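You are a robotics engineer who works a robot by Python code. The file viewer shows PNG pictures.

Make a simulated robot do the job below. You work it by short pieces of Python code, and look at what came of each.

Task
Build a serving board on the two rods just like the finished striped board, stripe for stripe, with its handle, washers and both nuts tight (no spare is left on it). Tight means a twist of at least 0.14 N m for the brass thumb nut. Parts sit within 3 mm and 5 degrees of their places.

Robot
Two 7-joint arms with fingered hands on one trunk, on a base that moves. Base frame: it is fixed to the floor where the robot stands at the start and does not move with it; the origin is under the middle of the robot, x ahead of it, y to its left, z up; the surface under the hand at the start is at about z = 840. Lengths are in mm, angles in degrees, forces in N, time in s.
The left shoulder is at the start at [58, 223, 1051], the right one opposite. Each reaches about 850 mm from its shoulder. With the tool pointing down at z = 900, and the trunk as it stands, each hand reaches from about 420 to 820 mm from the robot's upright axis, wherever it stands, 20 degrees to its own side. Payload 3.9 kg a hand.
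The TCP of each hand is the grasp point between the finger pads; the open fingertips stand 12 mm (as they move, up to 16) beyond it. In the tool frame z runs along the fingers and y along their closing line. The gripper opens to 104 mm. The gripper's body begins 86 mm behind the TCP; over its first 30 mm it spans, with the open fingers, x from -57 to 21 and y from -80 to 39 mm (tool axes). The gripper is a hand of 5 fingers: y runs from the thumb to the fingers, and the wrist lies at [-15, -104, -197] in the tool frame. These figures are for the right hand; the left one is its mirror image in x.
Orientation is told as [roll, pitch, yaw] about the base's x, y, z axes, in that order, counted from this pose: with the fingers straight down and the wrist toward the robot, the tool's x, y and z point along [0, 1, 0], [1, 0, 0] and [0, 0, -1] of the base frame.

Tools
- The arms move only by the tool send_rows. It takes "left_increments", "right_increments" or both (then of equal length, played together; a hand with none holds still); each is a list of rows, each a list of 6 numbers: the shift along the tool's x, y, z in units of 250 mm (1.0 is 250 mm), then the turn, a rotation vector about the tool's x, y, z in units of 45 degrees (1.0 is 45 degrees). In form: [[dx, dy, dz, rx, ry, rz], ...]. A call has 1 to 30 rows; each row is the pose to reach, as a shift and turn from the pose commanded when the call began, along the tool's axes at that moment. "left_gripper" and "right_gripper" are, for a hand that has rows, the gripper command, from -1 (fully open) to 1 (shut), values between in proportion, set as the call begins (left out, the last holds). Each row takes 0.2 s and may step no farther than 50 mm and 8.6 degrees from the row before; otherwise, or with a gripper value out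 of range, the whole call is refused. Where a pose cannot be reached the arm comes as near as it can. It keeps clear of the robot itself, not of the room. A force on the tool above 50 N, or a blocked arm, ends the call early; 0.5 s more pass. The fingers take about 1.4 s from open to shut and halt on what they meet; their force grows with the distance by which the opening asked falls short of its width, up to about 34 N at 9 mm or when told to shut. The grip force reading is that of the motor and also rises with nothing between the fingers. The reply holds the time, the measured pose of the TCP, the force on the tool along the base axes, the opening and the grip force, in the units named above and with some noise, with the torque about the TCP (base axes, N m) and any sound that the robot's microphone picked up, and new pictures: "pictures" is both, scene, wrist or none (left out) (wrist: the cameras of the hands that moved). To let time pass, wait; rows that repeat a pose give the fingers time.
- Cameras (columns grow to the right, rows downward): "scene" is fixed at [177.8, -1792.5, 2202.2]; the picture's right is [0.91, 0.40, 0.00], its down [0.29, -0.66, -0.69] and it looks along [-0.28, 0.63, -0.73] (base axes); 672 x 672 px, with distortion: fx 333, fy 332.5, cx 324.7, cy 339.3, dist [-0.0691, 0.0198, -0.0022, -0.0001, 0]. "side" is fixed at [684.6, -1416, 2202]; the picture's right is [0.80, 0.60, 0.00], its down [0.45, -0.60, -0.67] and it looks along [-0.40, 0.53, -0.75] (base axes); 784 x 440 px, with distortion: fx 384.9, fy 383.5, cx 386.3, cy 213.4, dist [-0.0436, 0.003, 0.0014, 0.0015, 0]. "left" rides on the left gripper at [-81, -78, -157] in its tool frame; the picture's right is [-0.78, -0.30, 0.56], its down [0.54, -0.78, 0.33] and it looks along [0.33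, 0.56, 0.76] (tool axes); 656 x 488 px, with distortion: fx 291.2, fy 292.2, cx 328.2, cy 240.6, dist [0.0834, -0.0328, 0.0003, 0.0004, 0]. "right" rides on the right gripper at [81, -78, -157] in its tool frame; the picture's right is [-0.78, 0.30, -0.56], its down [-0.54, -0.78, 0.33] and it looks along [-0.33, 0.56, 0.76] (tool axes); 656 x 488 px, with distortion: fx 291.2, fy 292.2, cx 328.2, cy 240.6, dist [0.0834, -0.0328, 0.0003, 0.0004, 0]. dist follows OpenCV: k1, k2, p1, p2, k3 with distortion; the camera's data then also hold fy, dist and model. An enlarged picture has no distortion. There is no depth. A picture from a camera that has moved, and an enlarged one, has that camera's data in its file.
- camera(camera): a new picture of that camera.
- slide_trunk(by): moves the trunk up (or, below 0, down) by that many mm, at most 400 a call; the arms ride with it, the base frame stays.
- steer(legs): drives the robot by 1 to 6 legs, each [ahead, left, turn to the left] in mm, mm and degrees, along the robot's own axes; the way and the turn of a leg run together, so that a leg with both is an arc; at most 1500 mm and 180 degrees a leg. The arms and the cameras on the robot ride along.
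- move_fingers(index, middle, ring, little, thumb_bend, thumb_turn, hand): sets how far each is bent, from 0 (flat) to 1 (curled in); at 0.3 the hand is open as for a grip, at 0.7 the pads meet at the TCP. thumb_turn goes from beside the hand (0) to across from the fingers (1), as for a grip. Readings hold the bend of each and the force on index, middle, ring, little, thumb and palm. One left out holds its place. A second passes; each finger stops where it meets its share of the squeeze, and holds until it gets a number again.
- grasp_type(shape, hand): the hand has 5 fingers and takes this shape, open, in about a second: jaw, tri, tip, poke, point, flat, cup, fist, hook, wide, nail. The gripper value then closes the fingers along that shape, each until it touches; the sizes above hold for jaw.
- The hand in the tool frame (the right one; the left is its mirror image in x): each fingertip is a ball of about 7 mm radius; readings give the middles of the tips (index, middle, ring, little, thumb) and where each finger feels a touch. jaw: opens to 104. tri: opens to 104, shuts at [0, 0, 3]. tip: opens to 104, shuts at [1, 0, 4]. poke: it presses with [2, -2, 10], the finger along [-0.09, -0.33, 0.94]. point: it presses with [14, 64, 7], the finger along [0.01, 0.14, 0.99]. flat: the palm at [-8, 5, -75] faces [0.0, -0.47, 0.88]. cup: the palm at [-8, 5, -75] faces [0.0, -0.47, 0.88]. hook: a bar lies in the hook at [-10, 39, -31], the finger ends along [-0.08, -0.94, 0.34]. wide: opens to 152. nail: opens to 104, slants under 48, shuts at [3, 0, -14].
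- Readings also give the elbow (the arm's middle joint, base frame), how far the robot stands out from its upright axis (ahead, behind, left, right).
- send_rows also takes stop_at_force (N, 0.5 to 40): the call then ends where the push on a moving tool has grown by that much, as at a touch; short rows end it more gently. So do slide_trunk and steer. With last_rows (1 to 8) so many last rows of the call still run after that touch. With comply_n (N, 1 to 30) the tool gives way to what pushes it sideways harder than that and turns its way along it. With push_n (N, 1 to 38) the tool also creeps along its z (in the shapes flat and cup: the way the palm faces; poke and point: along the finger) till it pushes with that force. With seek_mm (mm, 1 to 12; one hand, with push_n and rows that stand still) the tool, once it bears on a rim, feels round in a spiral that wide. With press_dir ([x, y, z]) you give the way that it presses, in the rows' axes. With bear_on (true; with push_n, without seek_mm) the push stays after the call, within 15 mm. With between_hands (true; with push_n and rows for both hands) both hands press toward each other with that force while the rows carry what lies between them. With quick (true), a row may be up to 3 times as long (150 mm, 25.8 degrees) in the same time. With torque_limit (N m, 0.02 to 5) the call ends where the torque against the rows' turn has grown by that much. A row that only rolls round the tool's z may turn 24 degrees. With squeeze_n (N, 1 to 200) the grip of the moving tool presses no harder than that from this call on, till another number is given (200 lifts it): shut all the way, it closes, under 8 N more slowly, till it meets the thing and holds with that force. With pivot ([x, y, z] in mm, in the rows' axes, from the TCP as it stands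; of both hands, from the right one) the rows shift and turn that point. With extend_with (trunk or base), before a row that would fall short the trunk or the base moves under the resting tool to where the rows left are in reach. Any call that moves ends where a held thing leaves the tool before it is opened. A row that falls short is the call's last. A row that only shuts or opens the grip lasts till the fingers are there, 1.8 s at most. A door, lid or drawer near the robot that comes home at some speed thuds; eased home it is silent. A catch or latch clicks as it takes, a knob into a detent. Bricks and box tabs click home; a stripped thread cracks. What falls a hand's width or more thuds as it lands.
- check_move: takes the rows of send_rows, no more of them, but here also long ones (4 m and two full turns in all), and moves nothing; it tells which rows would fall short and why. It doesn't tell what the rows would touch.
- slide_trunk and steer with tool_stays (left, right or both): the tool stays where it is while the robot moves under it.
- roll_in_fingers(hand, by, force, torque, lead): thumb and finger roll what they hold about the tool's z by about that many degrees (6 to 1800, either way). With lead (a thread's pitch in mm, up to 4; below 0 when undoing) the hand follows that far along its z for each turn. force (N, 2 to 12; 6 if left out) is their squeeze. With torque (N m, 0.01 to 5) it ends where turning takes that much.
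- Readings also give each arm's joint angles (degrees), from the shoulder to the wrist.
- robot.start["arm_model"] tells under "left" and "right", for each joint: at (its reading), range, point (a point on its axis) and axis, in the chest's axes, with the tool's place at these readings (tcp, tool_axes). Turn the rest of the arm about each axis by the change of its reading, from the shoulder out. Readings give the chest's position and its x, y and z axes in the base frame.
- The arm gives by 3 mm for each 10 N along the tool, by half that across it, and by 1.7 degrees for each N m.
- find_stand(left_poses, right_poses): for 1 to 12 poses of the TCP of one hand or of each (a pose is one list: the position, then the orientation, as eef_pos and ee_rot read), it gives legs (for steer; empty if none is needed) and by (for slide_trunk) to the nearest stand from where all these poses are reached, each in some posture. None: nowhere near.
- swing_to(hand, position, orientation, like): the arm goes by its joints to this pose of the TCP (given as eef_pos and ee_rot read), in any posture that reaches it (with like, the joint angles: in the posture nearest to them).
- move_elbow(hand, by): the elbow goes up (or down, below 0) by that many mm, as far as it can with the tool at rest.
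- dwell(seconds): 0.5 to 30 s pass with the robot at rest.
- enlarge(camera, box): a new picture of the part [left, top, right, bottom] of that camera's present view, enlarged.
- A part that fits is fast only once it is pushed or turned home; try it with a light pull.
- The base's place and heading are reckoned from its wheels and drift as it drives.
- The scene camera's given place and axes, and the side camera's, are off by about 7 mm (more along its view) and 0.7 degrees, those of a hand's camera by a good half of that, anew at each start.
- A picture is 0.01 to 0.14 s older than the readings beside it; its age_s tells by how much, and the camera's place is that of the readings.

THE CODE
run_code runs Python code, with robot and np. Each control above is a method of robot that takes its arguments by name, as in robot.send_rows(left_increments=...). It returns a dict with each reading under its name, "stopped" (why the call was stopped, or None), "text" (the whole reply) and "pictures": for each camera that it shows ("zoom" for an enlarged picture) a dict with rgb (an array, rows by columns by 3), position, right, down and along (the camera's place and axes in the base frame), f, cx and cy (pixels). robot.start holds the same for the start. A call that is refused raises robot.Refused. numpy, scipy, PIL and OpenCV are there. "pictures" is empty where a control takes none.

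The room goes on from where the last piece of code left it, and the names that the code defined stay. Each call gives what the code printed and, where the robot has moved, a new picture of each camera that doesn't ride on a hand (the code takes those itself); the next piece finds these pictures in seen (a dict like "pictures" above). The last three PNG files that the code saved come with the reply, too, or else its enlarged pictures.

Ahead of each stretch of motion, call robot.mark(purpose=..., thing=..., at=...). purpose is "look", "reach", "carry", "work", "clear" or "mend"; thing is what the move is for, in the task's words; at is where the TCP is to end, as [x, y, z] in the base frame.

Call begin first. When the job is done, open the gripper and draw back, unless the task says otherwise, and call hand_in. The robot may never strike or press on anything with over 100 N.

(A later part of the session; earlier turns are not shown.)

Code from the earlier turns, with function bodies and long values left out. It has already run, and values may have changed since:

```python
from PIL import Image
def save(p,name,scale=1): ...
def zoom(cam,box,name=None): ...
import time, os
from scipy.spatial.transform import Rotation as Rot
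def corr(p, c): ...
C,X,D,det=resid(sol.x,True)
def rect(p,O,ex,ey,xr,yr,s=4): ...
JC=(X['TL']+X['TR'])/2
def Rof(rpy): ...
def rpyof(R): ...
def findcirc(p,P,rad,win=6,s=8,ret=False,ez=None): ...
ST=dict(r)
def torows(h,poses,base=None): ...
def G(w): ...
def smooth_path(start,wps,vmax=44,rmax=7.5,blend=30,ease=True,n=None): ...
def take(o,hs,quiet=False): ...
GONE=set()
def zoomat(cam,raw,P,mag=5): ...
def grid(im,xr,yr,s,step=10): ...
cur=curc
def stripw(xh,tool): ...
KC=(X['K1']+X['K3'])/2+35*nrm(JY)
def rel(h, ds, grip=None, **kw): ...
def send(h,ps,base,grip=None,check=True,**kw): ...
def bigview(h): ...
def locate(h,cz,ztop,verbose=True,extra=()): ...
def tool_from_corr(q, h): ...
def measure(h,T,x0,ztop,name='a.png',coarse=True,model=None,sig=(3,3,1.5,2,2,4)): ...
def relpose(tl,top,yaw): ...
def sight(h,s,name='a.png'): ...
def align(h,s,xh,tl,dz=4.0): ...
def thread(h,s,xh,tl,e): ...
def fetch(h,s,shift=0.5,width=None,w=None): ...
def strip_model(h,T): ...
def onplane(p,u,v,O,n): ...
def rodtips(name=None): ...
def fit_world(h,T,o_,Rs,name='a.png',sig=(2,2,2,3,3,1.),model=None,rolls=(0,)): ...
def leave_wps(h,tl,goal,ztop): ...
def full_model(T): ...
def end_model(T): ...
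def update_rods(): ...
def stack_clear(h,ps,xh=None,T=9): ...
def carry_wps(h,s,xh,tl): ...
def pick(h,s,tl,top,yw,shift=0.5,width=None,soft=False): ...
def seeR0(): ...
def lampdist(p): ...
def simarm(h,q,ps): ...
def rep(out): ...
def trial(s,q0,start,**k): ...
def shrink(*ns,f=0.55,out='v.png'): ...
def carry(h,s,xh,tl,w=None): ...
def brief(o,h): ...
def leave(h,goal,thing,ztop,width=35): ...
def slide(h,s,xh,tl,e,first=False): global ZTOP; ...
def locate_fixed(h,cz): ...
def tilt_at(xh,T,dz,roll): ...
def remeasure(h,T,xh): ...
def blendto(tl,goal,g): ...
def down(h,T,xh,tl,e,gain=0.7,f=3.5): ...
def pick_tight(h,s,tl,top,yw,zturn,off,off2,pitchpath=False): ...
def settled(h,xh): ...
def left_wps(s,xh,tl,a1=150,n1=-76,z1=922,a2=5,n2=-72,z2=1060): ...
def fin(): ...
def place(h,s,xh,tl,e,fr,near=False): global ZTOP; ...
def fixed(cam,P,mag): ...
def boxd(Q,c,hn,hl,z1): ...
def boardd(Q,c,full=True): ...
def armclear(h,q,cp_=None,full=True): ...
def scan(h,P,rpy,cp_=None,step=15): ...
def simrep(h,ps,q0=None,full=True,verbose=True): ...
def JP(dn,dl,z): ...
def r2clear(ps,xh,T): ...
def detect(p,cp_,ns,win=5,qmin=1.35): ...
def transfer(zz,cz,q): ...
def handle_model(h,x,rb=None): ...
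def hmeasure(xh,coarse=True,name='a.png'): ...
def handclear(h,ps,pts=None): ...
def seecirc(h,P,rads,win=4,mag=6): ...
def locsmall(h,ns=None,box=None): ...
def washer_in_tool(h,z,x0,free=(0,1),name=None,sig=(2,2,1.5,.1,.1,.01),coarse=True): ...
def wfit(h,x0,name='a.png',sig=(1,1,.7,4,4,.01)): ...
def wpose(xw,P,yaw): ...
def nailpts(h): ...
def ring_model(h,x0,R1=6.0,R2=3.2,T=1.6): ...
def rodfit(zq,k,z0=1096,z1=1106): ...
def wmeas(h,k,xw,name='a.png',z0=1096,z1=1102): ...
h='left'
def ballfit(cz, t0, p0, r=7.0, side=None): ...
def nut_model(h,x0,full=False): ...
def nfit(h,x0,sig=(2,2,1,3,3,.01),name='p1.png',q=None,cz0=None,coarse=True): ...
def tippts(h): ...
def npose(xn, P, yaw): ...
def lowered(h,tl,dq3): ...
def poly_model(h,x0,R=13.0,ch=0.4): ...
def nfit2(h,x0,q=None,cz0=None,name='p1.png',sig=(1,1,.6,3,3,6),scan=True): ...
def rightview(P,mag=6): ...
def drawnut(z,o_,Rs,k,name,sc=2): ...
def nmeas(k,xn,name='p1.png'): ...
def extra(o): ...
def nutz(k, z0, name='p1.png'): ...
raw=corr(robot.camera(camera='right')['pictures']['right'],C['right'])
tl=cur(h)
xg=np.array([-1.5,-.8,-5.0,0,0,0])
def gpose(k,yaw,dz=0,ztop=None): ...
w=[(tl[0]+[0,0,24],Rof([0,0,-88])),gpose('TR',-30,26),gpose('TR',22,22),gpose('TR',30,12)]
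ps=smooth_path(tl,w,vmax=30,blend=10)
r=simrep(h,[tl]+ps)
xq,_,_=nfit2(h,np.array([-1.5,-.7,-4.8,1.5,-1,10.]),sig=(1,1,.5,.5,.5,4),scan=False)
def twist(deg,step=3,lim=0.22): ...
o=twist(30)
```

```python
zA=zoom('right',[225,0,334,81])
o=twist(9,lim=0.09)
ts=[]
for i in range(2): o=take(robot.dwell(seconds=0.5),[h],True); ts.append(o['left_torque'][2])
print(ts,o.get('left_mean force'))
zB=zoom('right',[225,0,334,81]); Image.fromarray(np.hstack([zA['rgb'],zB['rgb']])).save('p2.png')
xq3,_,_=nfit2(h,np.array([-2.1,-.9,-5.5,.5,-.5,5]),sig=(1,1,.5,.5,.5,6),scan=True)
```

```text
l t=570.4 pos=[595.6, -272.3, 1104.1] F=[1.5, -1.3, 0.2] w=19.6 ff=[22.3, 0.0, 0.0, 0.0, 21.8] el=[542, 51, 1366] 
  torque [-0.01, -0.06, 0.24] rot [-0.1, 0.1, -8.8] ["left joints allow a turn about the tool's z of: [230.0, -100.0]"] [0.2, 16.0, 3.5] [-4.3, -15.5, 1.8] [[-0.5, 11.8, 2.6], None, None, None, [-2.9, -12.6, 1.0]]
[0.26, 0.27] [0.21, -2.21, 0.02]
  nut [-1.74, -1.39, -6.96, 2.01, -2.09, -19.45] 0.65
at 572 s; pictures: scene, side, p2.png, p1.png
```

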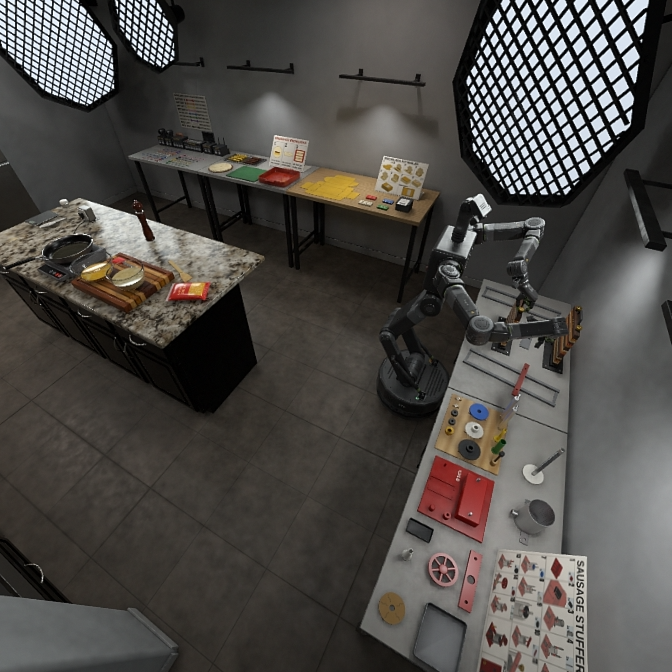

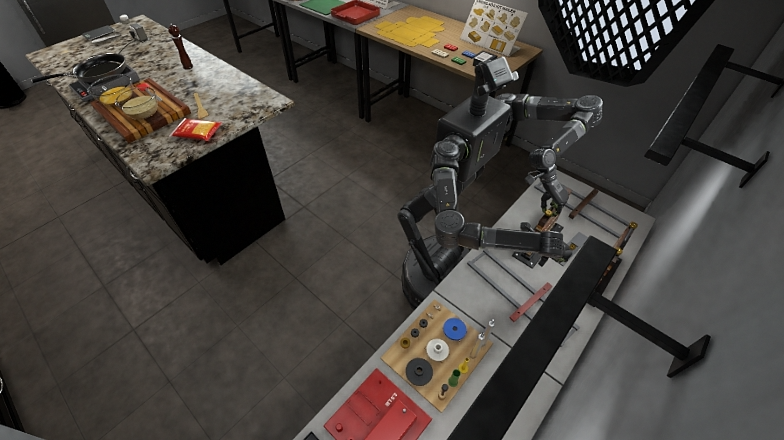

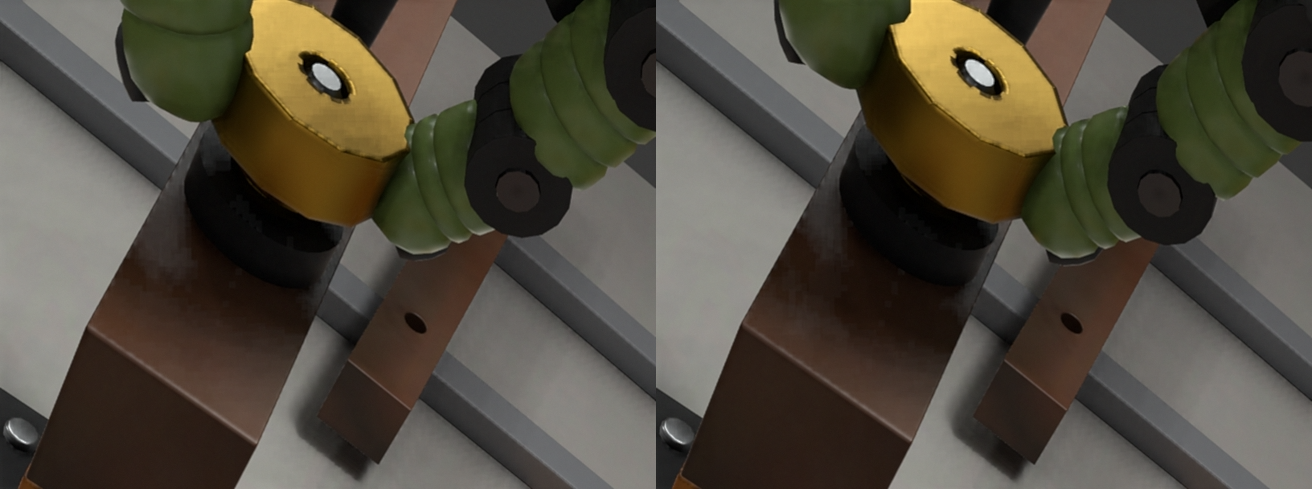

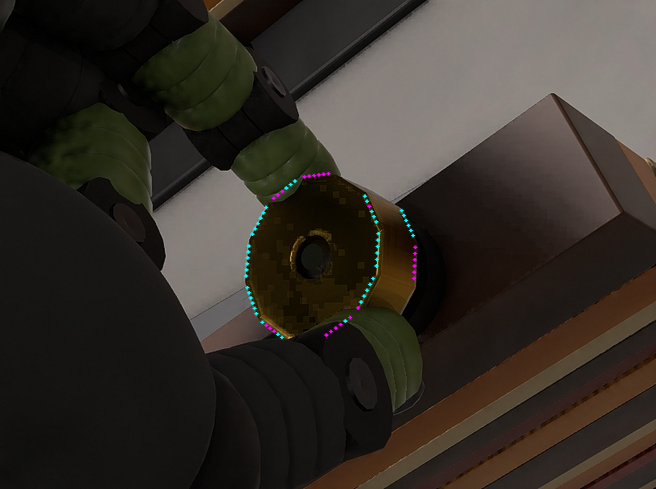

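```python
cp=np.array(ST['chest position'],float); tl=cur(h); print(cp,ST['left_joint angles'])
def RR(yaw,rl): return Rof([0,0,yaw])@Rot.from_rotvec([0,np.radians(-rl),0]).as_matrix()
tipc=np.array([-1.2,-.9,.5])   # middle between the fingertips, camera frame
def ppose(P,yaw,rl): R=RR(yaw,rl); return (np.array(P,float)-R@tipc,R)
def camclear(ps): return round(min(boardd((p[0]+p[1]@np.array([-85,-85,-167.]))[None],JC)[0]-22 for p in ps))
YP,RL=-47,19
G2=X['N2']+[0,0,-4.6]
w=[(tl[0]+[0,0,30],tl[1]),(np.array([665,-235,1140.]),RR(-25,6)),(np.array([738,-160,1060.]),RR(-44,16)),ppose(G2+[4,2,90],YP,RL),ppose(G2+[1,1,30],YP,RL)]
ps=smooth_path(tl,w,vmax=42,blend=28); fin_=[ppose(G2,YP,RL)]
print(len(ps),handclear(h,ps[2:]+fin_,tippts(h)),camclear(ps+fin_)); r=simrep(h,[tl]+ps+fin_)
print(robot.check_move(left_increments=torows(h,ps+fin_,tl))['text'])
# and on to the left rod
for ye in(10,-10,-30):
    q0=np.array(r['q']); w2=[ppose(G2+[4,4,110],YP,RL),ppose([725,-120,1110],-40,RL),ppose([665,-112,1152],(ye-40)/2,RL),ppose(X['TL']+[6,0,36],ye,RL),ppose(X['TL']+[0,0,0],ye,RL),ppose(X['TL']+[0,0,-2],ye,0)]
    p2=smooth_path(fin_[0],w2,vmax=40,blend=25); print(ye); simrep(h,fin_+p2,q0)
```

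```text
[ 173.4 -186.9 1267.7] [108.5, 11.2, -100.8, 113.2, 66.6, -82.3, 102.2]
12 [9.0, 45.0] 15
  sim {'fore': 60, 'cam': 18, 'ref': 90, 'lamp': 104, 'err': 0.0, 'jm': 31, 'q': [65.0, 32.0, -89.0, 68.0, 104.0, -36.0, -16.0], 'el': [505.0, 167.0, 1146.0]}
every row is in reach
left fingertips at the last pose, as now bent (base frame): [[748.0, -156.0, 855.0], [756.0, -123.0, 911.0], [768.0, -110.0, 911.0], [777.0, -101.0, 913.0], [724.0, -133.0, 856.0]]
10
  sim {'fore': 65, 'cam': 19, 'ref': 91, 'lamp': 74, 'err': 0.0, 'jm': 9, 'q': [104.0, 36.0, -97.0, 128.0, 64.0, -95.0, 106.0], 'el': [516.0, 184.0, 1333.0]}
-10
  sim {'fore': 65, 'cam': 19, 'ref': 91, 'lamp': 75, 'err': 0.0, 'jm': 12, 'q': [103.0, 43.0, -96.0, 130.0, 62.0, -82.0, 85.0], 'el': [495.0, 221.0, 1322.0]}
-30
  sim {'fore': 65, 'cam': 19, 'ref': 91, 'lamp': 78, 'err': 0.0, 'jm': 15, 'q': [101.0, 49.0, -95.0, 129.0, 66.0, -68.0, 61.0], 'el': [475.0, 249.0, 1310.0]}
at 572 s; pictures: scene, side
```

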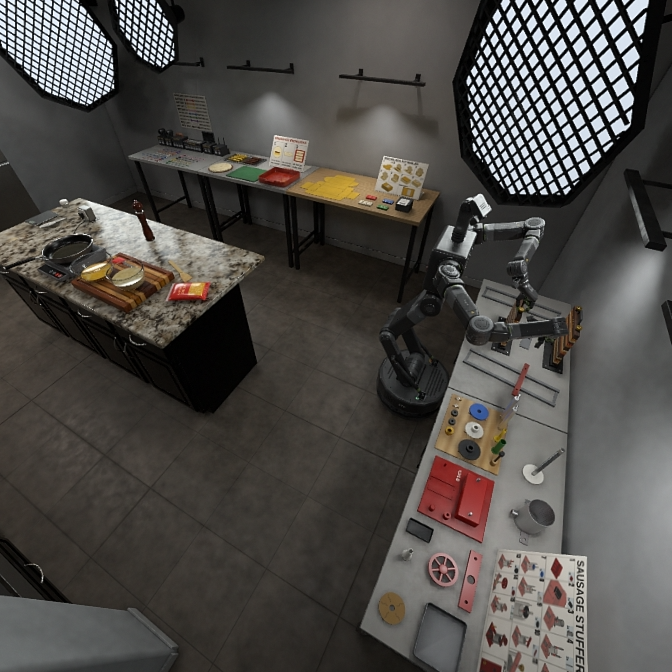

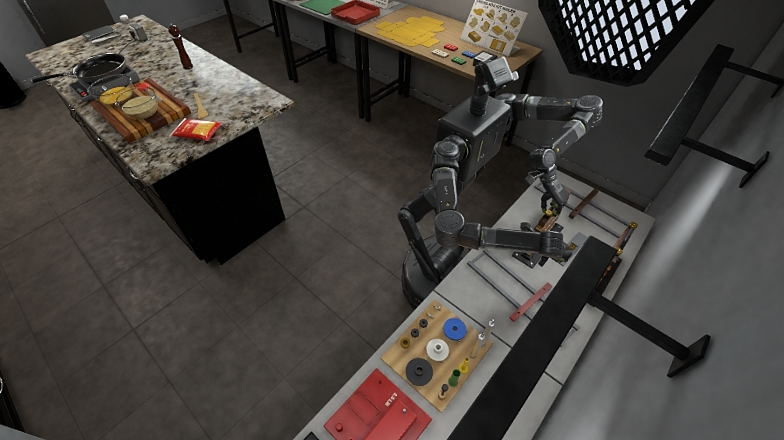

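```python
robot.mark(purpose='clear',thing='brass thumb nut',at=ps[-1][0].round(1).tolist())
send(h,[tl,tl]+ps,tl,grip=G(36),squeeze_n=200); print(ST['left_fingertips'],ST['left_joint angles']); update_rods()
print(armclear('left',np.array(ST['left_joint angles']),np.array(ST['chest position'])))
q,tl,t=locsmall(h,['J2','J4','N2','K1','K3','R5a','R5b','D0','D1','D2']); print(tl[0],'nut in tool',(tl[1].T@(X['N2']-tl[0])).round(2), 'pinch middle from nut',(tl[0]+tl[1]@tipc-X['N2']).round(2),camclear([tl])); save(q,'p1.png',.6)
save(zoomat('right',raw,X['N2']+[0,0,15],7),'p2.png'); save(fixed('side',X['TR'],16),'p3.png')
```

```text
l t=576.4 pos=[738.0, -142.1, 888.5] F=[0.0, -0.2, -0.3] w=37.1 ff=[0.0, 0.0, 0.0, 0.0, 0.1] el=[507, 178, 1168] 
[[0.4, 25.3, 4.3], [9.2, -4.4, -46.1], [24.7, -6.7, -55.5], [36.2, -7.4, -60.9], [-0.3, -25.5, 2.8]] [69.1, 34.0, -90.9, 72.3, 103.8, -38.0, -11.9]
  rods [('TL', [0.5, -0.7]), ('TR', [-0.2, -0.6]), ('TR', [-0.3, -1.0])] [602.25, -194.91, 1109.6] -5.12
{'fore': 66, 'cam': 18, 'ref': 93, 'lamp': 240, 'el': [508.0, 178.0, 1165.0]}
  loc [-0.68, -0.61, -0.65] [-0.01, -0.0, 0.13] {'J4': [0.2, 0.3], 'N2': [0.0, -0.2], 'K3': [-0.3, 0.0]}
[ 737.5 -144.2  887.5] nut in tool [ 6.2 -1.  23.6] pinch middle from nut [ 0.5  0.2 24.3] 15
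at 576 s; pictures: scene, side, p1.png, p2.png, p3.png
```

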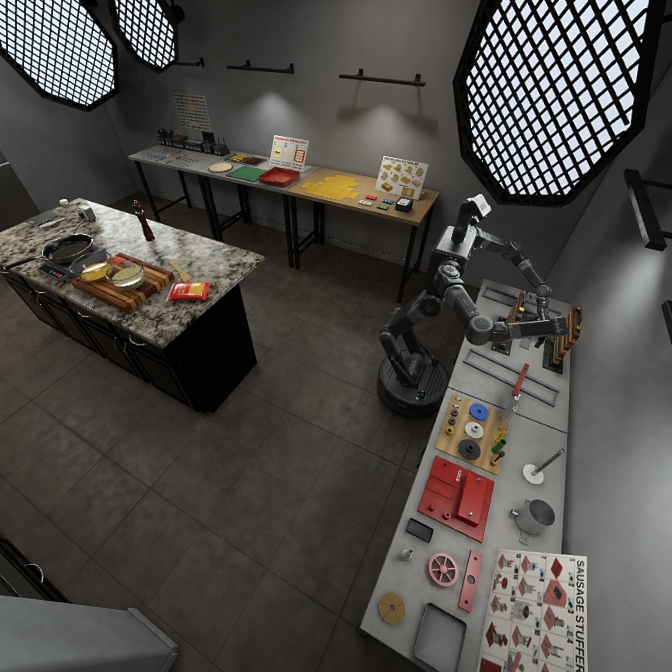

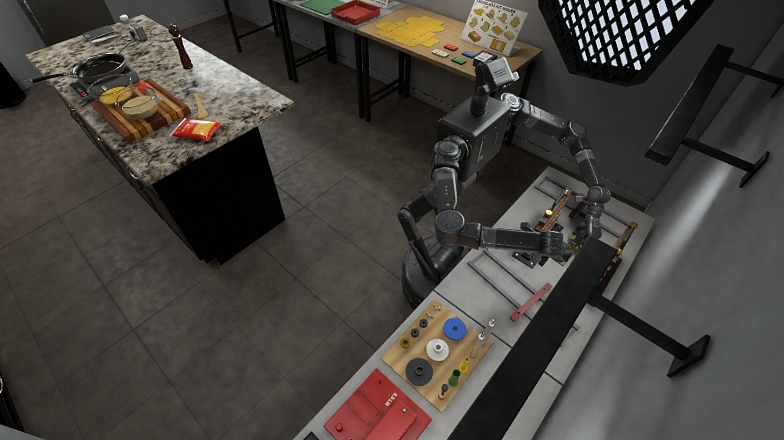

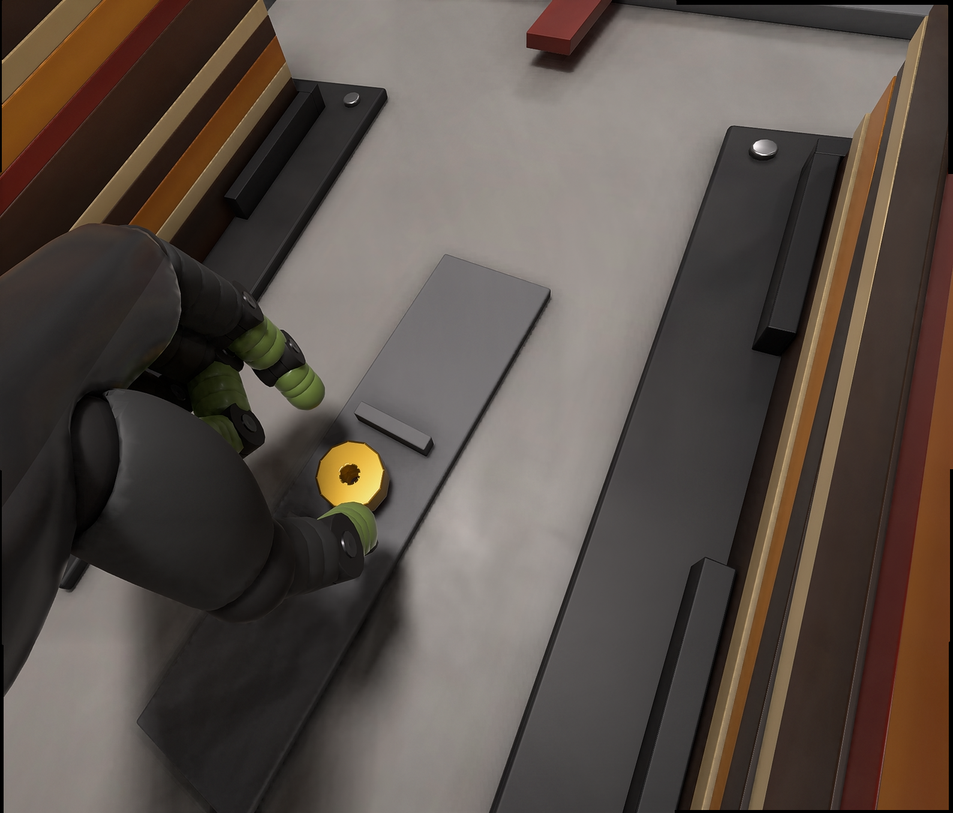

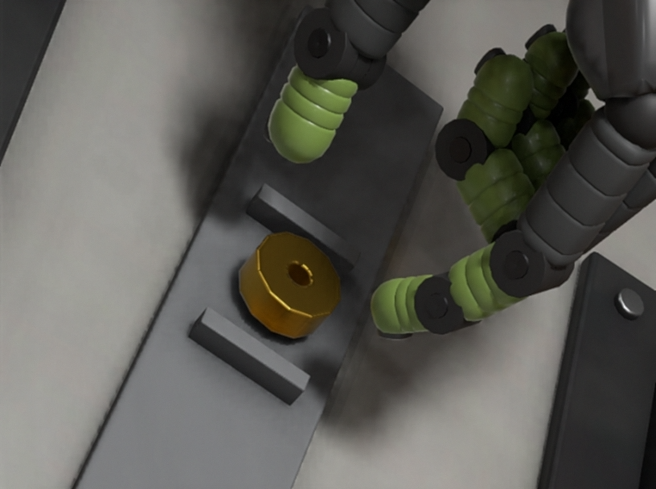

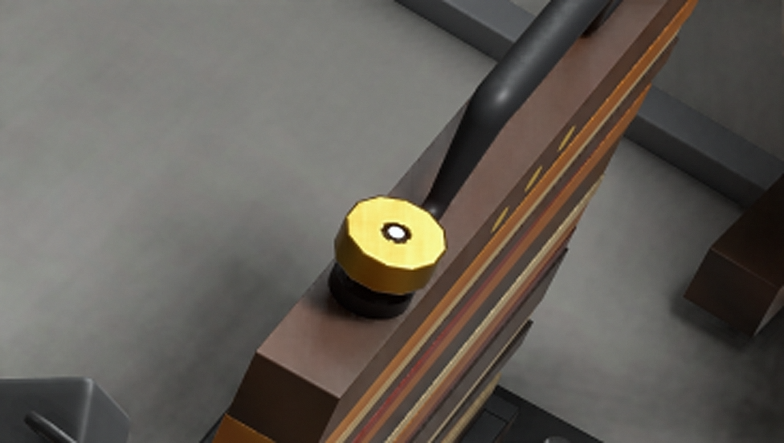

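```python
robot.mark(purpose='reach',thing='brass thumb nut',at=ppose(G2,YP,RL)[0].round(1).tolist())
o=rel(h,[[-.4*t,-.2*t,z_] for t,z_ in((.5,-6),(1,-13),(1,-19),(1,-23.5),(1,-26.5),(1,-28.8))],grip=G(32),stop_at_force=2); print(ST['left_fingertips'],o.get('left_touch'))
q,tl,t=locsmall(h,['J2','J4','N2','K1','K3','R5a','R5b']); print('pinch middle from nut',(tl[0]+tl[1]@tipc-X['N2']).round(2),camclear([tl]))
zoom(h,[270,230,380,350],'p1.png'); save(zoomat('right',raw,X['N2']+[0,0,5],9),'p2.png'); os.remove('p3.png')
```

```text
l t=578.1 pos=[738.3, -142.9, 858.5] F=[0.0, 0.0, -0.6] w=32.6 ff=[0.1, 0.0, 0.1, 0.0, 0.5] el=[505, 168, 1148] 
[[-0.2, 23.0, 4.5], [9.2, -4.4, -46.1], [24.7, -6.7, -55.5], [35.9, -8.2, -62.8], [-0.9, -22.9, 2.0]] [None, None, None, None, [5.4, -28.1, 3.2]]
  loc [-0.49, -1.36, -0.8] [-0.01, -0.01, 0.13] {'J4': [0.2, 0.3], 'N2': [0.0, -0.3], 'K3': [-0.8, 0.1]}
pinch middle from nut [ 0.5 -0.9 -4.7] 15
at 578 s; pictures: scene, side, p1.png, p2.png
```

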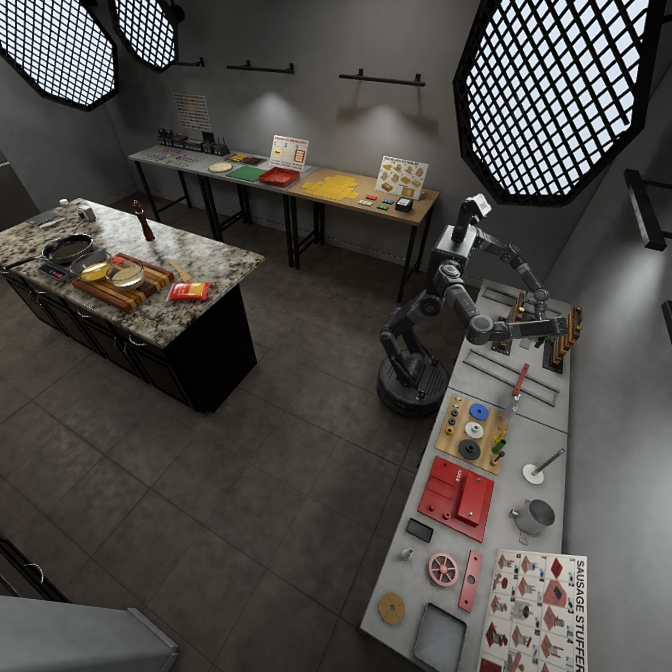

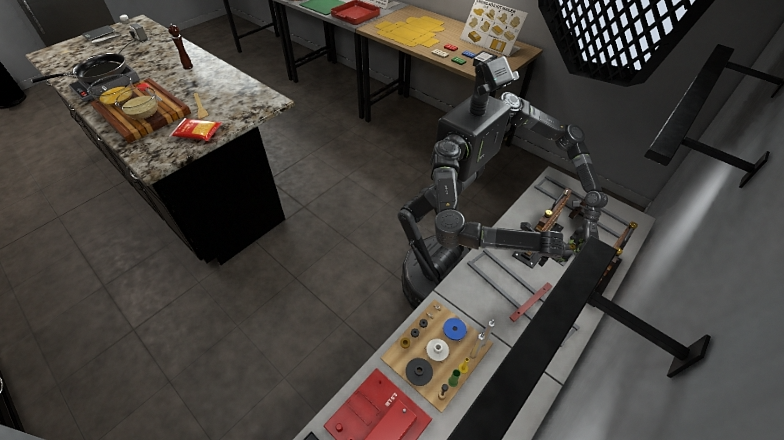

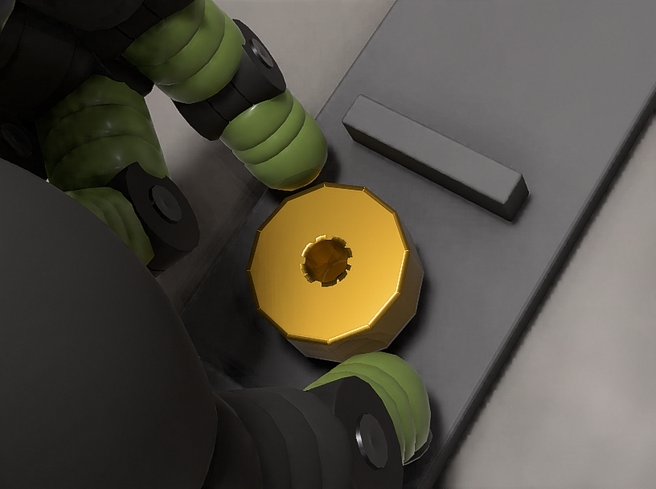

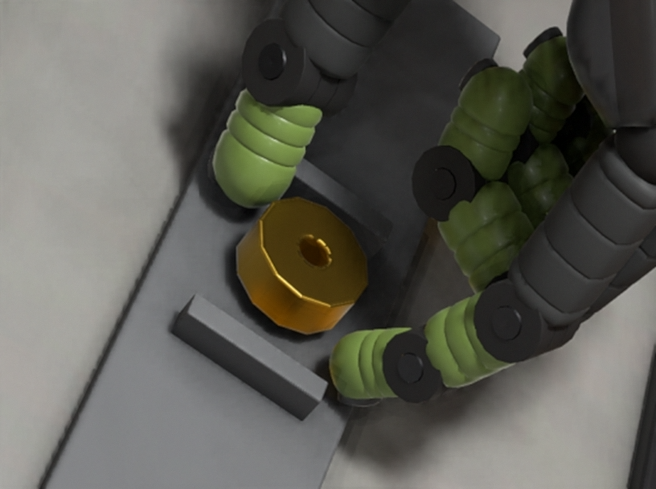

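```python
o=take(robot.send_rows(left_increments=[[0,0,0,0,0,0]]*2,left_gripper=1,squeeze_n=9),[h]); print(ST['left_fingertips'],o.get('left_touch'),ST['left_gripper_force'])
assert 17<ST['left_gripper_width']<27
robot.mark(purpose='carry',thing='brass thumb nut',at=(X['TL']+[0,0,-2]).round(1).tolist())
o=rel(h,[[0,0,4],[.3,.3,11],[1,1,21],[2,2,32]]); print(ST['left_fingertips'],o.get('left_touch'),ST['left_gripper_force']); GONE.add('N2')
Rrel=Rot.from_rotvec([0,np.radians(RL),0]); top0=tipc+Rrel.as_matrix()@[0,0,-5]
xn,t0,cz=nfit2(h,np.r_[top0,0,RL,0],sig=(1.5,1.5,1,3,3,6)); print(rpyof(stripw(xn,t0)[1]).round(1))
save(zoomat('right',raw,t0[0],9),'p2.png')
```

```text
l t=579.1 pos=[738.1, -142.3, 859.2] F=[-0.8, 0.5, 2.1] w=24.0 ff=[3.0, 0.0, 0.0, 0.0, 5.0] el=[505, 167, 1150] 
[[-0.8, 16.9, 3.7], [8.9, -4.7, -48.1], [24.5, -6.6, -56.0], [35.7, -8.6, -63.3], [0.4, -20.4, 3.0]] [[-1.8, 11.6, 3.8], None, None, None, [1.1, -16.2, 5.7]] 4.9
l t=580.5 pos=[740.5, -140.6, 892.7] F=[-0.4, 1.0, 0.0] w=22.9 ff=[2.9, 0.1, 0.0, 0.1, 2.9] el=[507, 179, 1166] 
[[-0.2, 17.0, 4.3], [7.8, -3.6, -55.4], [24.5, -6.2, -62.3], [35.9, -6.7, -67.4], [-0.3, -19.8, 3.6]] [[-2.9, 12.0, 4.1], None, None, None, [-2.0, -13.3, 2.8]] 3.7
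  nut [-4.09, -1.47, -3.99, -1.14, 18.71, -12.53] 0.98
[ -0.1   1.1 -34.8]
at 580 s; pictures: scene, side, p1.png, p2.png
```

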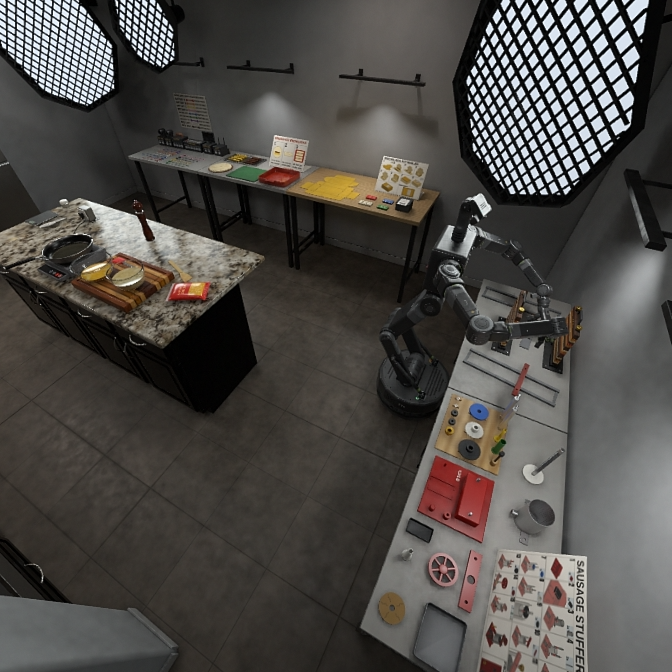

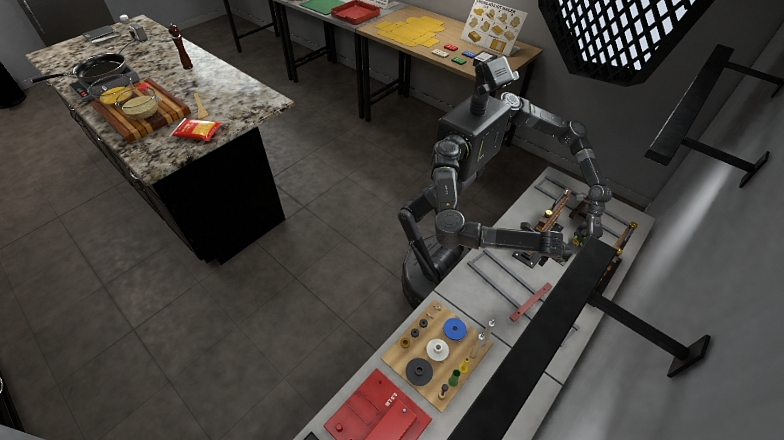

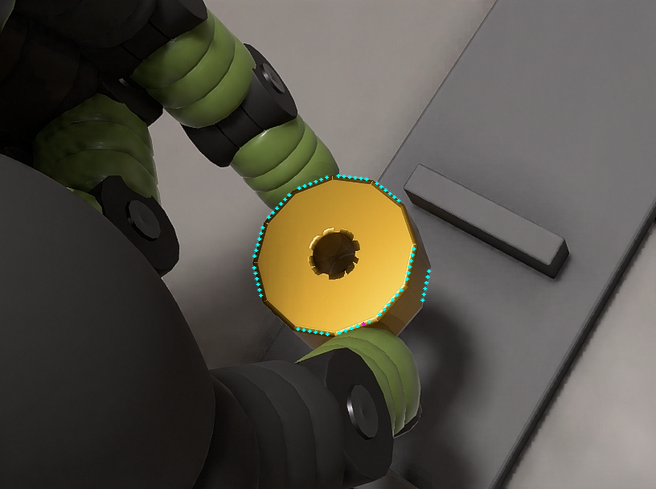

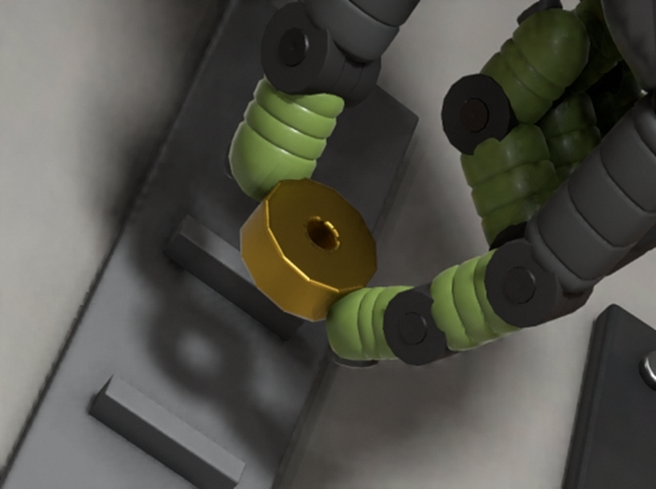

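```python
cp=np.array(ST['chest position'],float); tl=cur(h)
def npose2(xn,P,yaw):
    # nut upright with its collar end at P; the pinch line keeps the given yaw
    a=Rot.from_rotvec(np.radians(xn[3:])).apply([0,0,1.]); Rn=Rot.align_vectors([a],[[0,0,1.]])[0].as_matrix(); R=Rof([0,0,yaw])@Rn.T
    return (np.array(P,float)+[0,0,14]-R@xn[:3],R)
for ye in(0,-10):
    w=[(tl[0]+[3,3,90],tl[1]),npose2(xn,[728,-135,1100],-42),npose2(xn,[668,-122,1143],(ye-42)/2),npose2(xn,X['TL']+[8,0,24],ye-2),npose2(xn,X['TL']+[0,0,11],ye)]
    ps=smooth_path(tl,w,vmax=40,blend=30); more=[npose2(xn,X['TL']+[0,0,-10],ye),gpose('TL',ye),gpose('TL',ye-20),gpose('TL',ye-40)]
    print(ye,len(ps),handclear(h,[tl]+ps[:-2],tippts(h)),camclear(ps))
    for dq in(18,26,34):
        q0=lowered(h,tl,dq); print(dq,armclear(h,q0)['el']); simrep(h,[tl]+ps+more,q0)
```

```text
0 13 [12.0, 44.0] 20
18 [493.0, 175.0, 1125.0]
  sim {'fore': 70, 'cam': 22, 'ref': 89, 'lamp': 137, 'err': 0.0, 'jm': 10, 'q': [83.0, 50.0, -75.0, 127.0, 68.0, -73.0, 43.0], 'el': [476.0, 255.0, 1245.0]}
26 [485.0, 169.0, 1107.0]
  sim {'fore': 70, 'cam': 22, 'ref': 89, 'lamp': 167, 'err': 0.0, 'jm': 9, 'q': [76.0, 48.0, -66.0, 127.0, 66.0, -78.0, 41.0], 'el': [478.0, 248.0, 1217.0]}
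34 [478.0, 161.0, 1089.0]
  sim {'fore': 70, 'cam': 22, 'ref': 89, 'lamp': 193, 'err': 0.0, 'jm': 4, 'q': [68.0, 46.0, -58.0, 127.0, 64.0, -83.0, 38.0], 'el': [479.0, 238.0, 1189.0]}
-10 12 [12.0, 44.0] 20
18 [493.0, 175.0, 1125.0]
  sim {'fore': 70, 'cam': 22, 'ref': 89, 'lamp': 135, 'err': 0.0, 'jm': 12, 'q': [82.0, 51.0, -73.0, 124.0, 74.0, -69.0, 29.0], 'el': [472.0, 259.0, 1241.0]}
26 [485.0, 169.0, 1107.0]
  sim {'fore': 70, 'cam': 22, 'ref': 89, 'lamp': 165, 'err': 0.0, 'jm': 12, 'q': [74.0, 49.0, -64.0, 124.0, 72.0, -74.0, 27.0], 'el': [473.0, 253.0, 1214.0]}
34 [478.0, 161.0, 1089.0]
  sim {'fore': 70, 'cam': 22, 'ref': 89, 'lamp': 190, 'err': 0.0, 'jm': 12, 'q': [67.0, 46.0, -56.0, 124.0, 70.0, -79.0, 25.0], 'el': [474.0, 242.0, 1186.0]}
at 580 s; pictures: none, as the robot has not moved
```

```python
o=take(robot.move_elbow(hand='left',by=-60),[h]); print(ST['left_joint angles'])
cp=np.array(ST['chest position'],float); tl=cur(h); ye=0
w=[(tl[0]+[3,3,90],tl[1]),npose2(xn,[728,-135,1100],-42),npose2(xn,[668,-122,1143],(ye-42)/2),npose2(xn,X['TL']+[8,0,24],ye-2),npose2(xn,X['TL']+[0,0,11],ye)]
ps=smooth_path(tl,w,vmax=36,blend=30); r=simrep(h,[tl]+ps); assert r['lamp']>125 and camclear(ps)>12
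send(h,ps+[ps[-1]],tl,grip=1,squeeze_n=9); print(ST['left_fingertips'],ST['left_joint angles'],ST['left_gripper_force'])
zb,cz=bigview(h); q=locate(h,cz,1200); save(zb,'p3.png',.6)
xn2,tlq,zq=nfit2(h,xn,q,cz,sig=(1,1,.6,2,2,4),scan=False); o_,Rs=stripw(xn2,tlq); print('collar end from tip',(o_+Rs@[0,0,14]-X['TL']).round(2),rpyof(Rs).round(1),rodfit(zq,'TL',1096,1101))
zs=fixed('side',o_-[0,0,8],24); drawnut(zs,o_,Rs,'TL','p2.png',1.5 if False else 2)
```

```text
l t=581.6 pos=[740.1, -140.9, 892.5] F=[0.9, -0.3, 0.0] w=22.9 ff=[2.7, 0.1, 0.1, 0.0, 2.8] el=[488, 171, 1115] 
[56.3, 31.9, -67.1, 71.8, 87.7, -50.6, -10.7]
  sim {'fore': 70, 'cam': 23, 'ref': 89, 'lamp': 155, 'err': 0.0, 'jm': 10, 'q': [76.0, 49.0, -64.0, 134.0, 56.0, -88.0, 90.0], 'el': [474.0, 252.0, 1220.0]}
l t=585.0 pos=[609.9, -113.3, 1128.5] F=[-0.8, 0.5, -0.3] w=19.4 ff=[3.6, 0.0, 0.0, 0.0, 3.2] el=[471, 255, 1222] 
[[-0.2, 17.0, 4.3], [7.8, -3.0, -56.8], [25.5, -5.0, -64.2], [36.7, -6.7, -68.7], [0.2, -17.5, 3.0]] [75.8, 49.5, -65.1, 134.4, 55.3, -87.2, 89.8] 4.3
  locate shift [-0.24, -1.3, -0.26] rot [0.04, -0.1, 0.03] circles 8 / 8 rod {'TL': (0, 0), 'TR': (0, 0)}
  nut [-4.37, -0.62, -1.97, 1.93, 20.15, -14.21] 0.88
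collar end from tip [-0.8 -3.6  8.2] [ 2.   2.5 13.9] (np.float64(1.7499999999999827), 5.6000000000000005, array([-0.3,  0.9,  0. ]))
at 585 s; pictures: scene, side, p3.png, p1.png, p2.png
```

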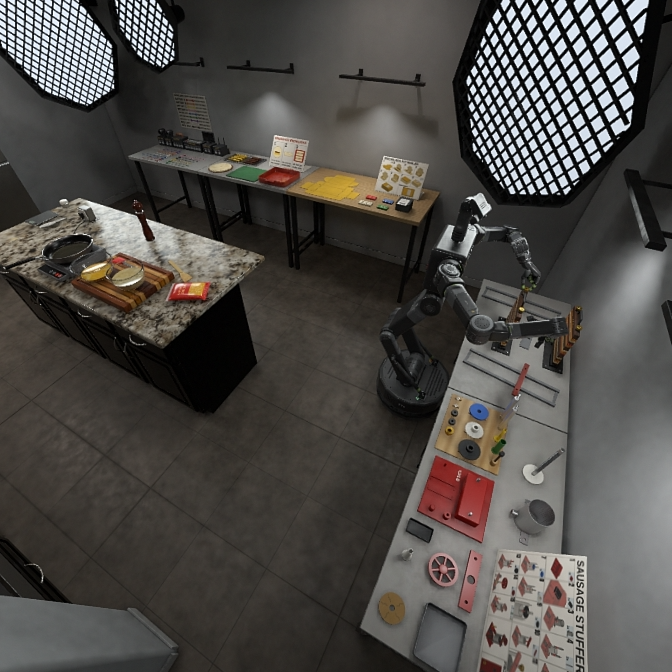

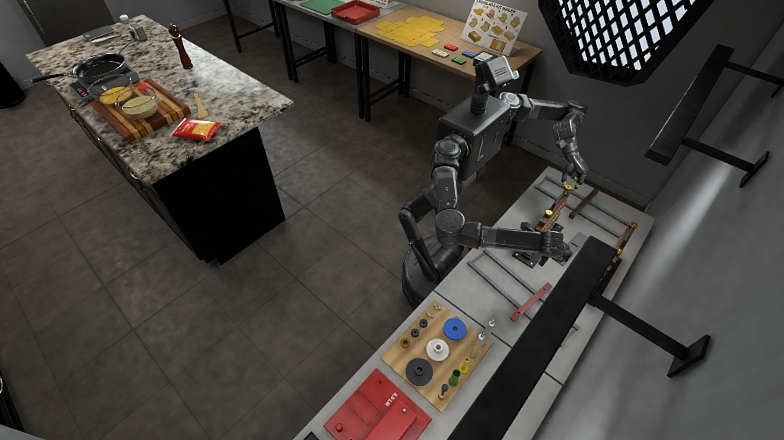

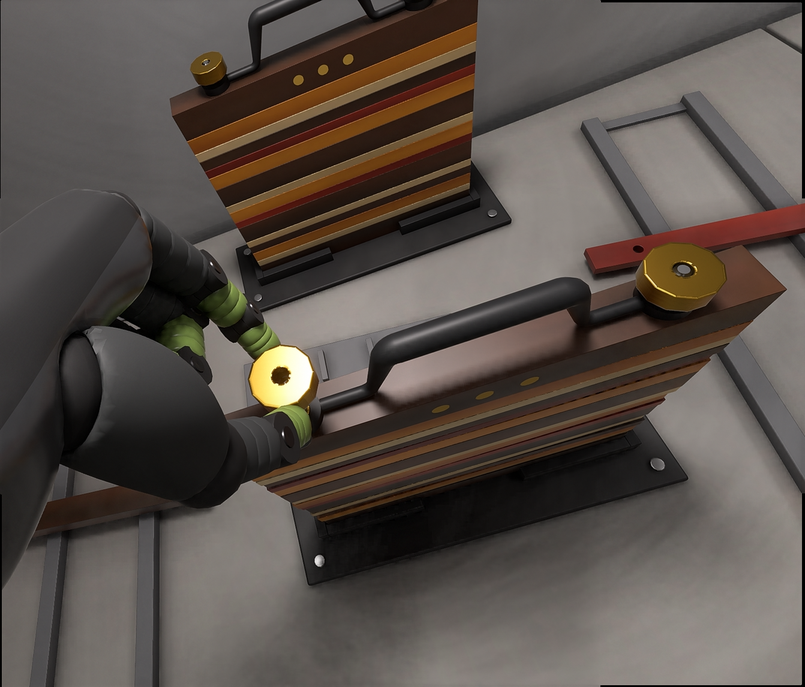

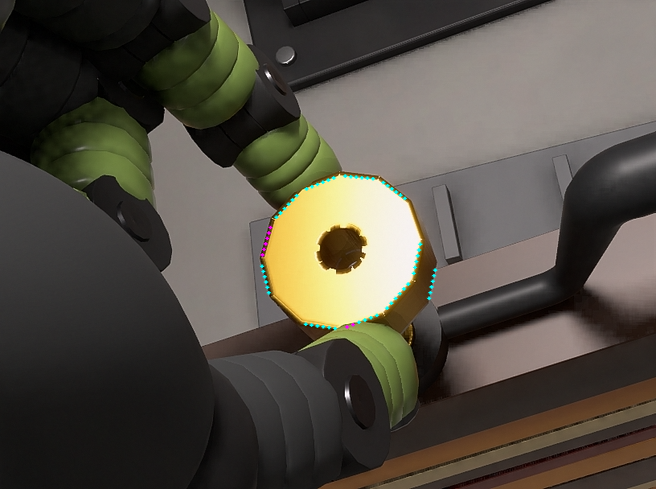

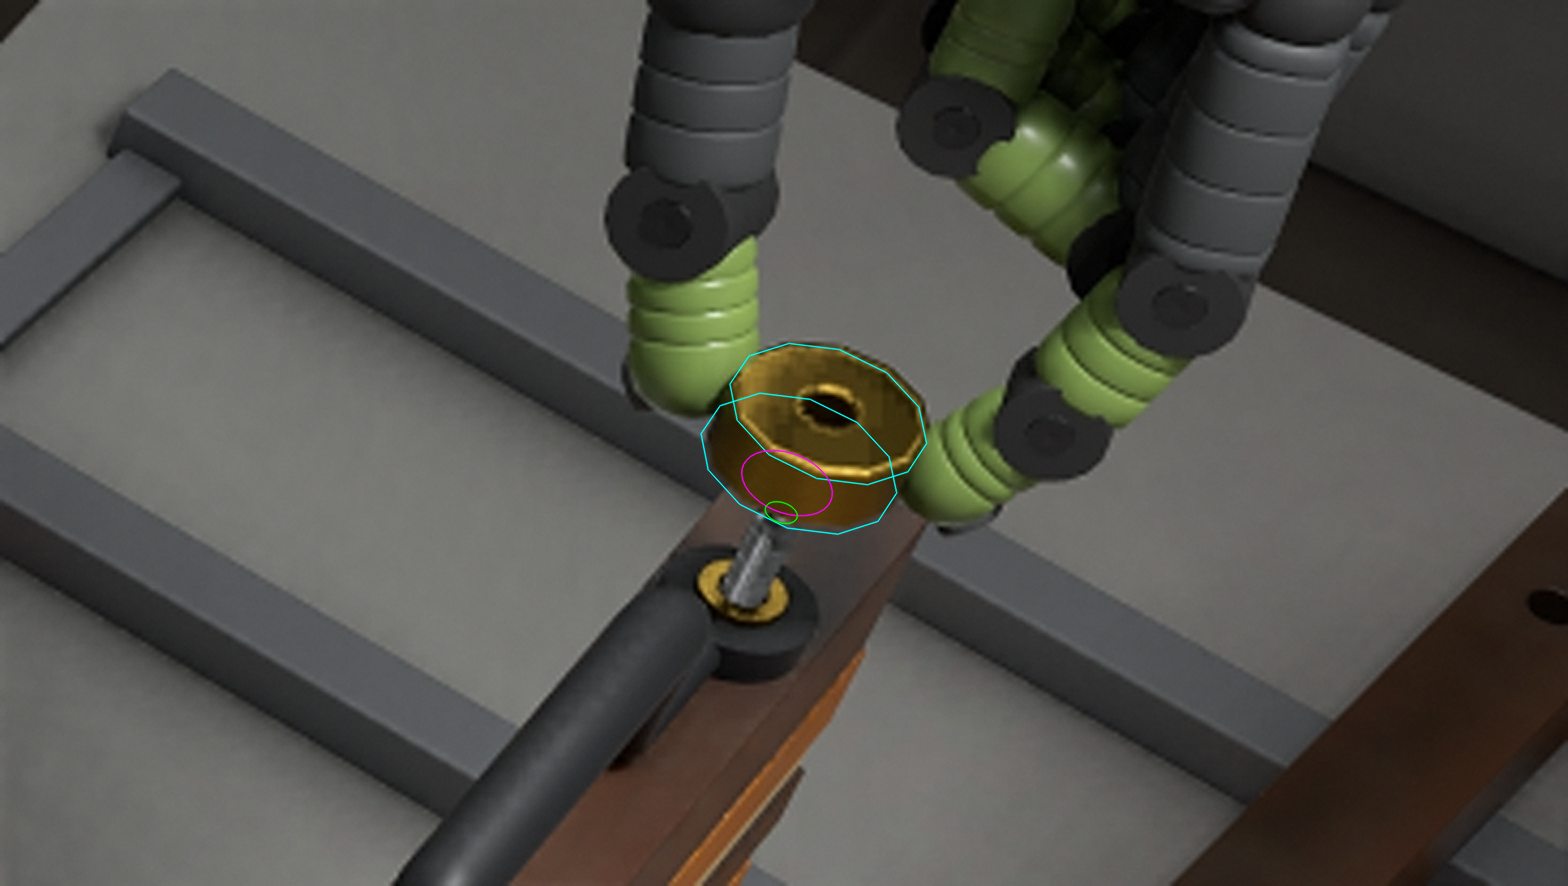

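```python
def holetri(o_,zq,name='p1.png',Rs=None):
    obs=[];tiles=[]
    for z_ in(zq,fixed('side',o_-[0,0,8],24),fixed('scene',o_-[0,0,8],30)):
        im=rect(z_,o_,[1,0,0],[0,1,0],(-16,16),(-16,16),14); best=None
        for rad in(12.0,12.4):
            r=findcirc(z_,o_,rad,3,s=10)
            if r is not None and(best is None or r[2]>best[2]): best=r
        r2=findcirc(z_,o_,3.9,3,s=12); print('  ',None if best is None else((best[0]-o_).round(2)[:2],round(float(best[1]),1)),None if r2 is None else((r2[0]-o_).round(2)[:2],round(float(r2[1]),1)))
        tiles.append(grid(im,(-16,16),(-16,16),14,4)); obs.append((z_,best,r2))
    Image.fromarray(np.hstack(tiles)).save(name); return obs
obs=holetri(o_,zq); os.remove('p2.png'); os.remove('p3.png')
# the rod from the same side picture
im=rect(obs[1][0],[X['TL'][0],X['TL'][1],0],[1,0,0],[0,0,1],(-14,14),(1085,1113),14); print(rodfit(obs[1][0],'TL',1097,1104),rodfit(obs[2][0],'TL',1097,1104))
```

```text
(array([-0.1, -0.1]), 3.2) (array([-0.2, -0.2]), 3.4)
   (array([0.1, 1.9]), 1.7) (array([-0.4,  1.8]), 1.9)
   (array([-0.1,  0.2]), 1.5) (array([-0.2,  2.3]), 1.8)
(np.float64(-1.8500000000000045), 5.7, array([-1. , -0.1,  0. ])) (np.float64(-0.15000000000001013), 6.0, array([-1. ,  0.3,  0. ]))
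at 585 s; pictures: p1.png
```

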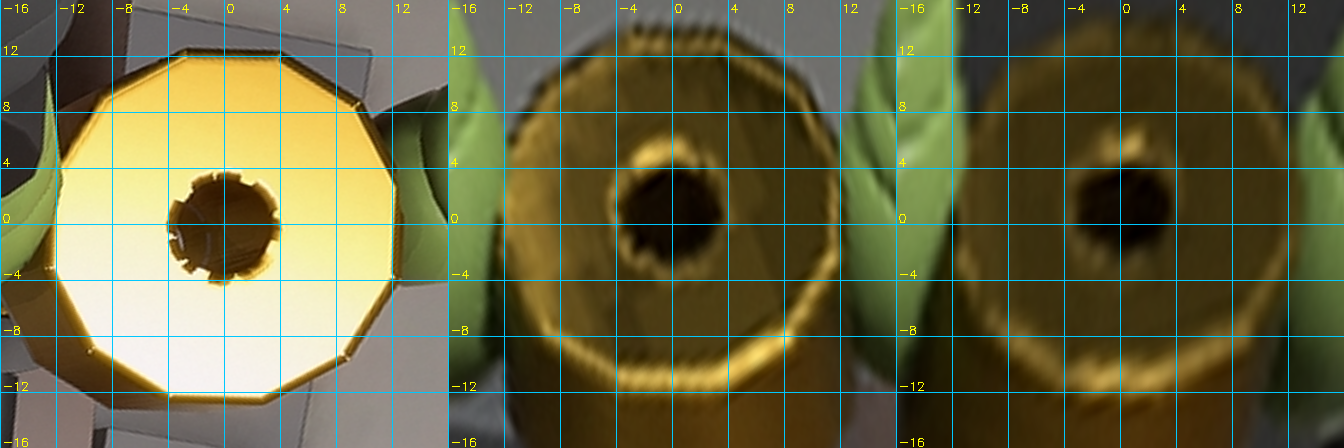

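```python
top=o_+[-.55,-.3,1.3]; xn=np.r_[tlq[1].T@(top-tlq[0]),(xn[3:]+xn2[3:])/2]; print(xn.round(2))
o2,R2=stripw(xn,tlq); print((o2+R2@[0,0,14]-X['TL']).round(2),rpyof(R2).round(1))
g=npose2(xn,X['TL']+[0,0,3],ye); send(h,[blendto(tlq,npose2(xn,X['TL']+[0,0,7],ye),.8),blendto(tlq,g,.92)],tlq,check=False)
zb,cz=bigview(h); q=locate(h,cz,1200); tlq=tool_from_corr(q,h); o_,Rs=stripw(xn,tlq); zq=transfer(corr(zoom(h,[270,230,380,350]),C[h]),cz,q)
d=o_+Rs@[0,0,14]-X['TL']; print('collar end from tip',d.round(2),rpyof(Rs).round(1)); obs=holetri(o_,zq); drawnut(obs[1][0],o_,Rs,'TL','p2.png',1)
```

```text
[ -5.1  -1.1  -3.1   0.4  19.4 -13.4]
[-1.  -4.1  9.4] [ 1.   1.  13.3]
l t=585.8 pos=[611.4, -108.4, 1122.0] F=[-0.1, -0.4, -0.3] w=19.3 ff=[3.5, 0.0, 0.0, 0.0, 3.4] el=[465, 258, 1219] 
  locate shift [0.21, -2.74, -0.32] rot [0.08, -0.1, -0.02] circles 8 / 8 rod {'TL': (0, 0), 'TR': (0, 0)}
collar end from tip [-0.7  0.6  3.7] [ 0.2  0.3 13.2]
   (array([-0.2,  0.1]), 3.1) (array([-0.3, -0.2]), 3.5)
   (array([ 1.1, -0.8]), 1.8) (array([0.7, 0.4]), 1.8)
   (array([ 0.3, -1.6]), 1.5) (array([0.4, 0.9]), 1.7)
at 586 s; pictures: scene, side, p1.png, p2.png
```

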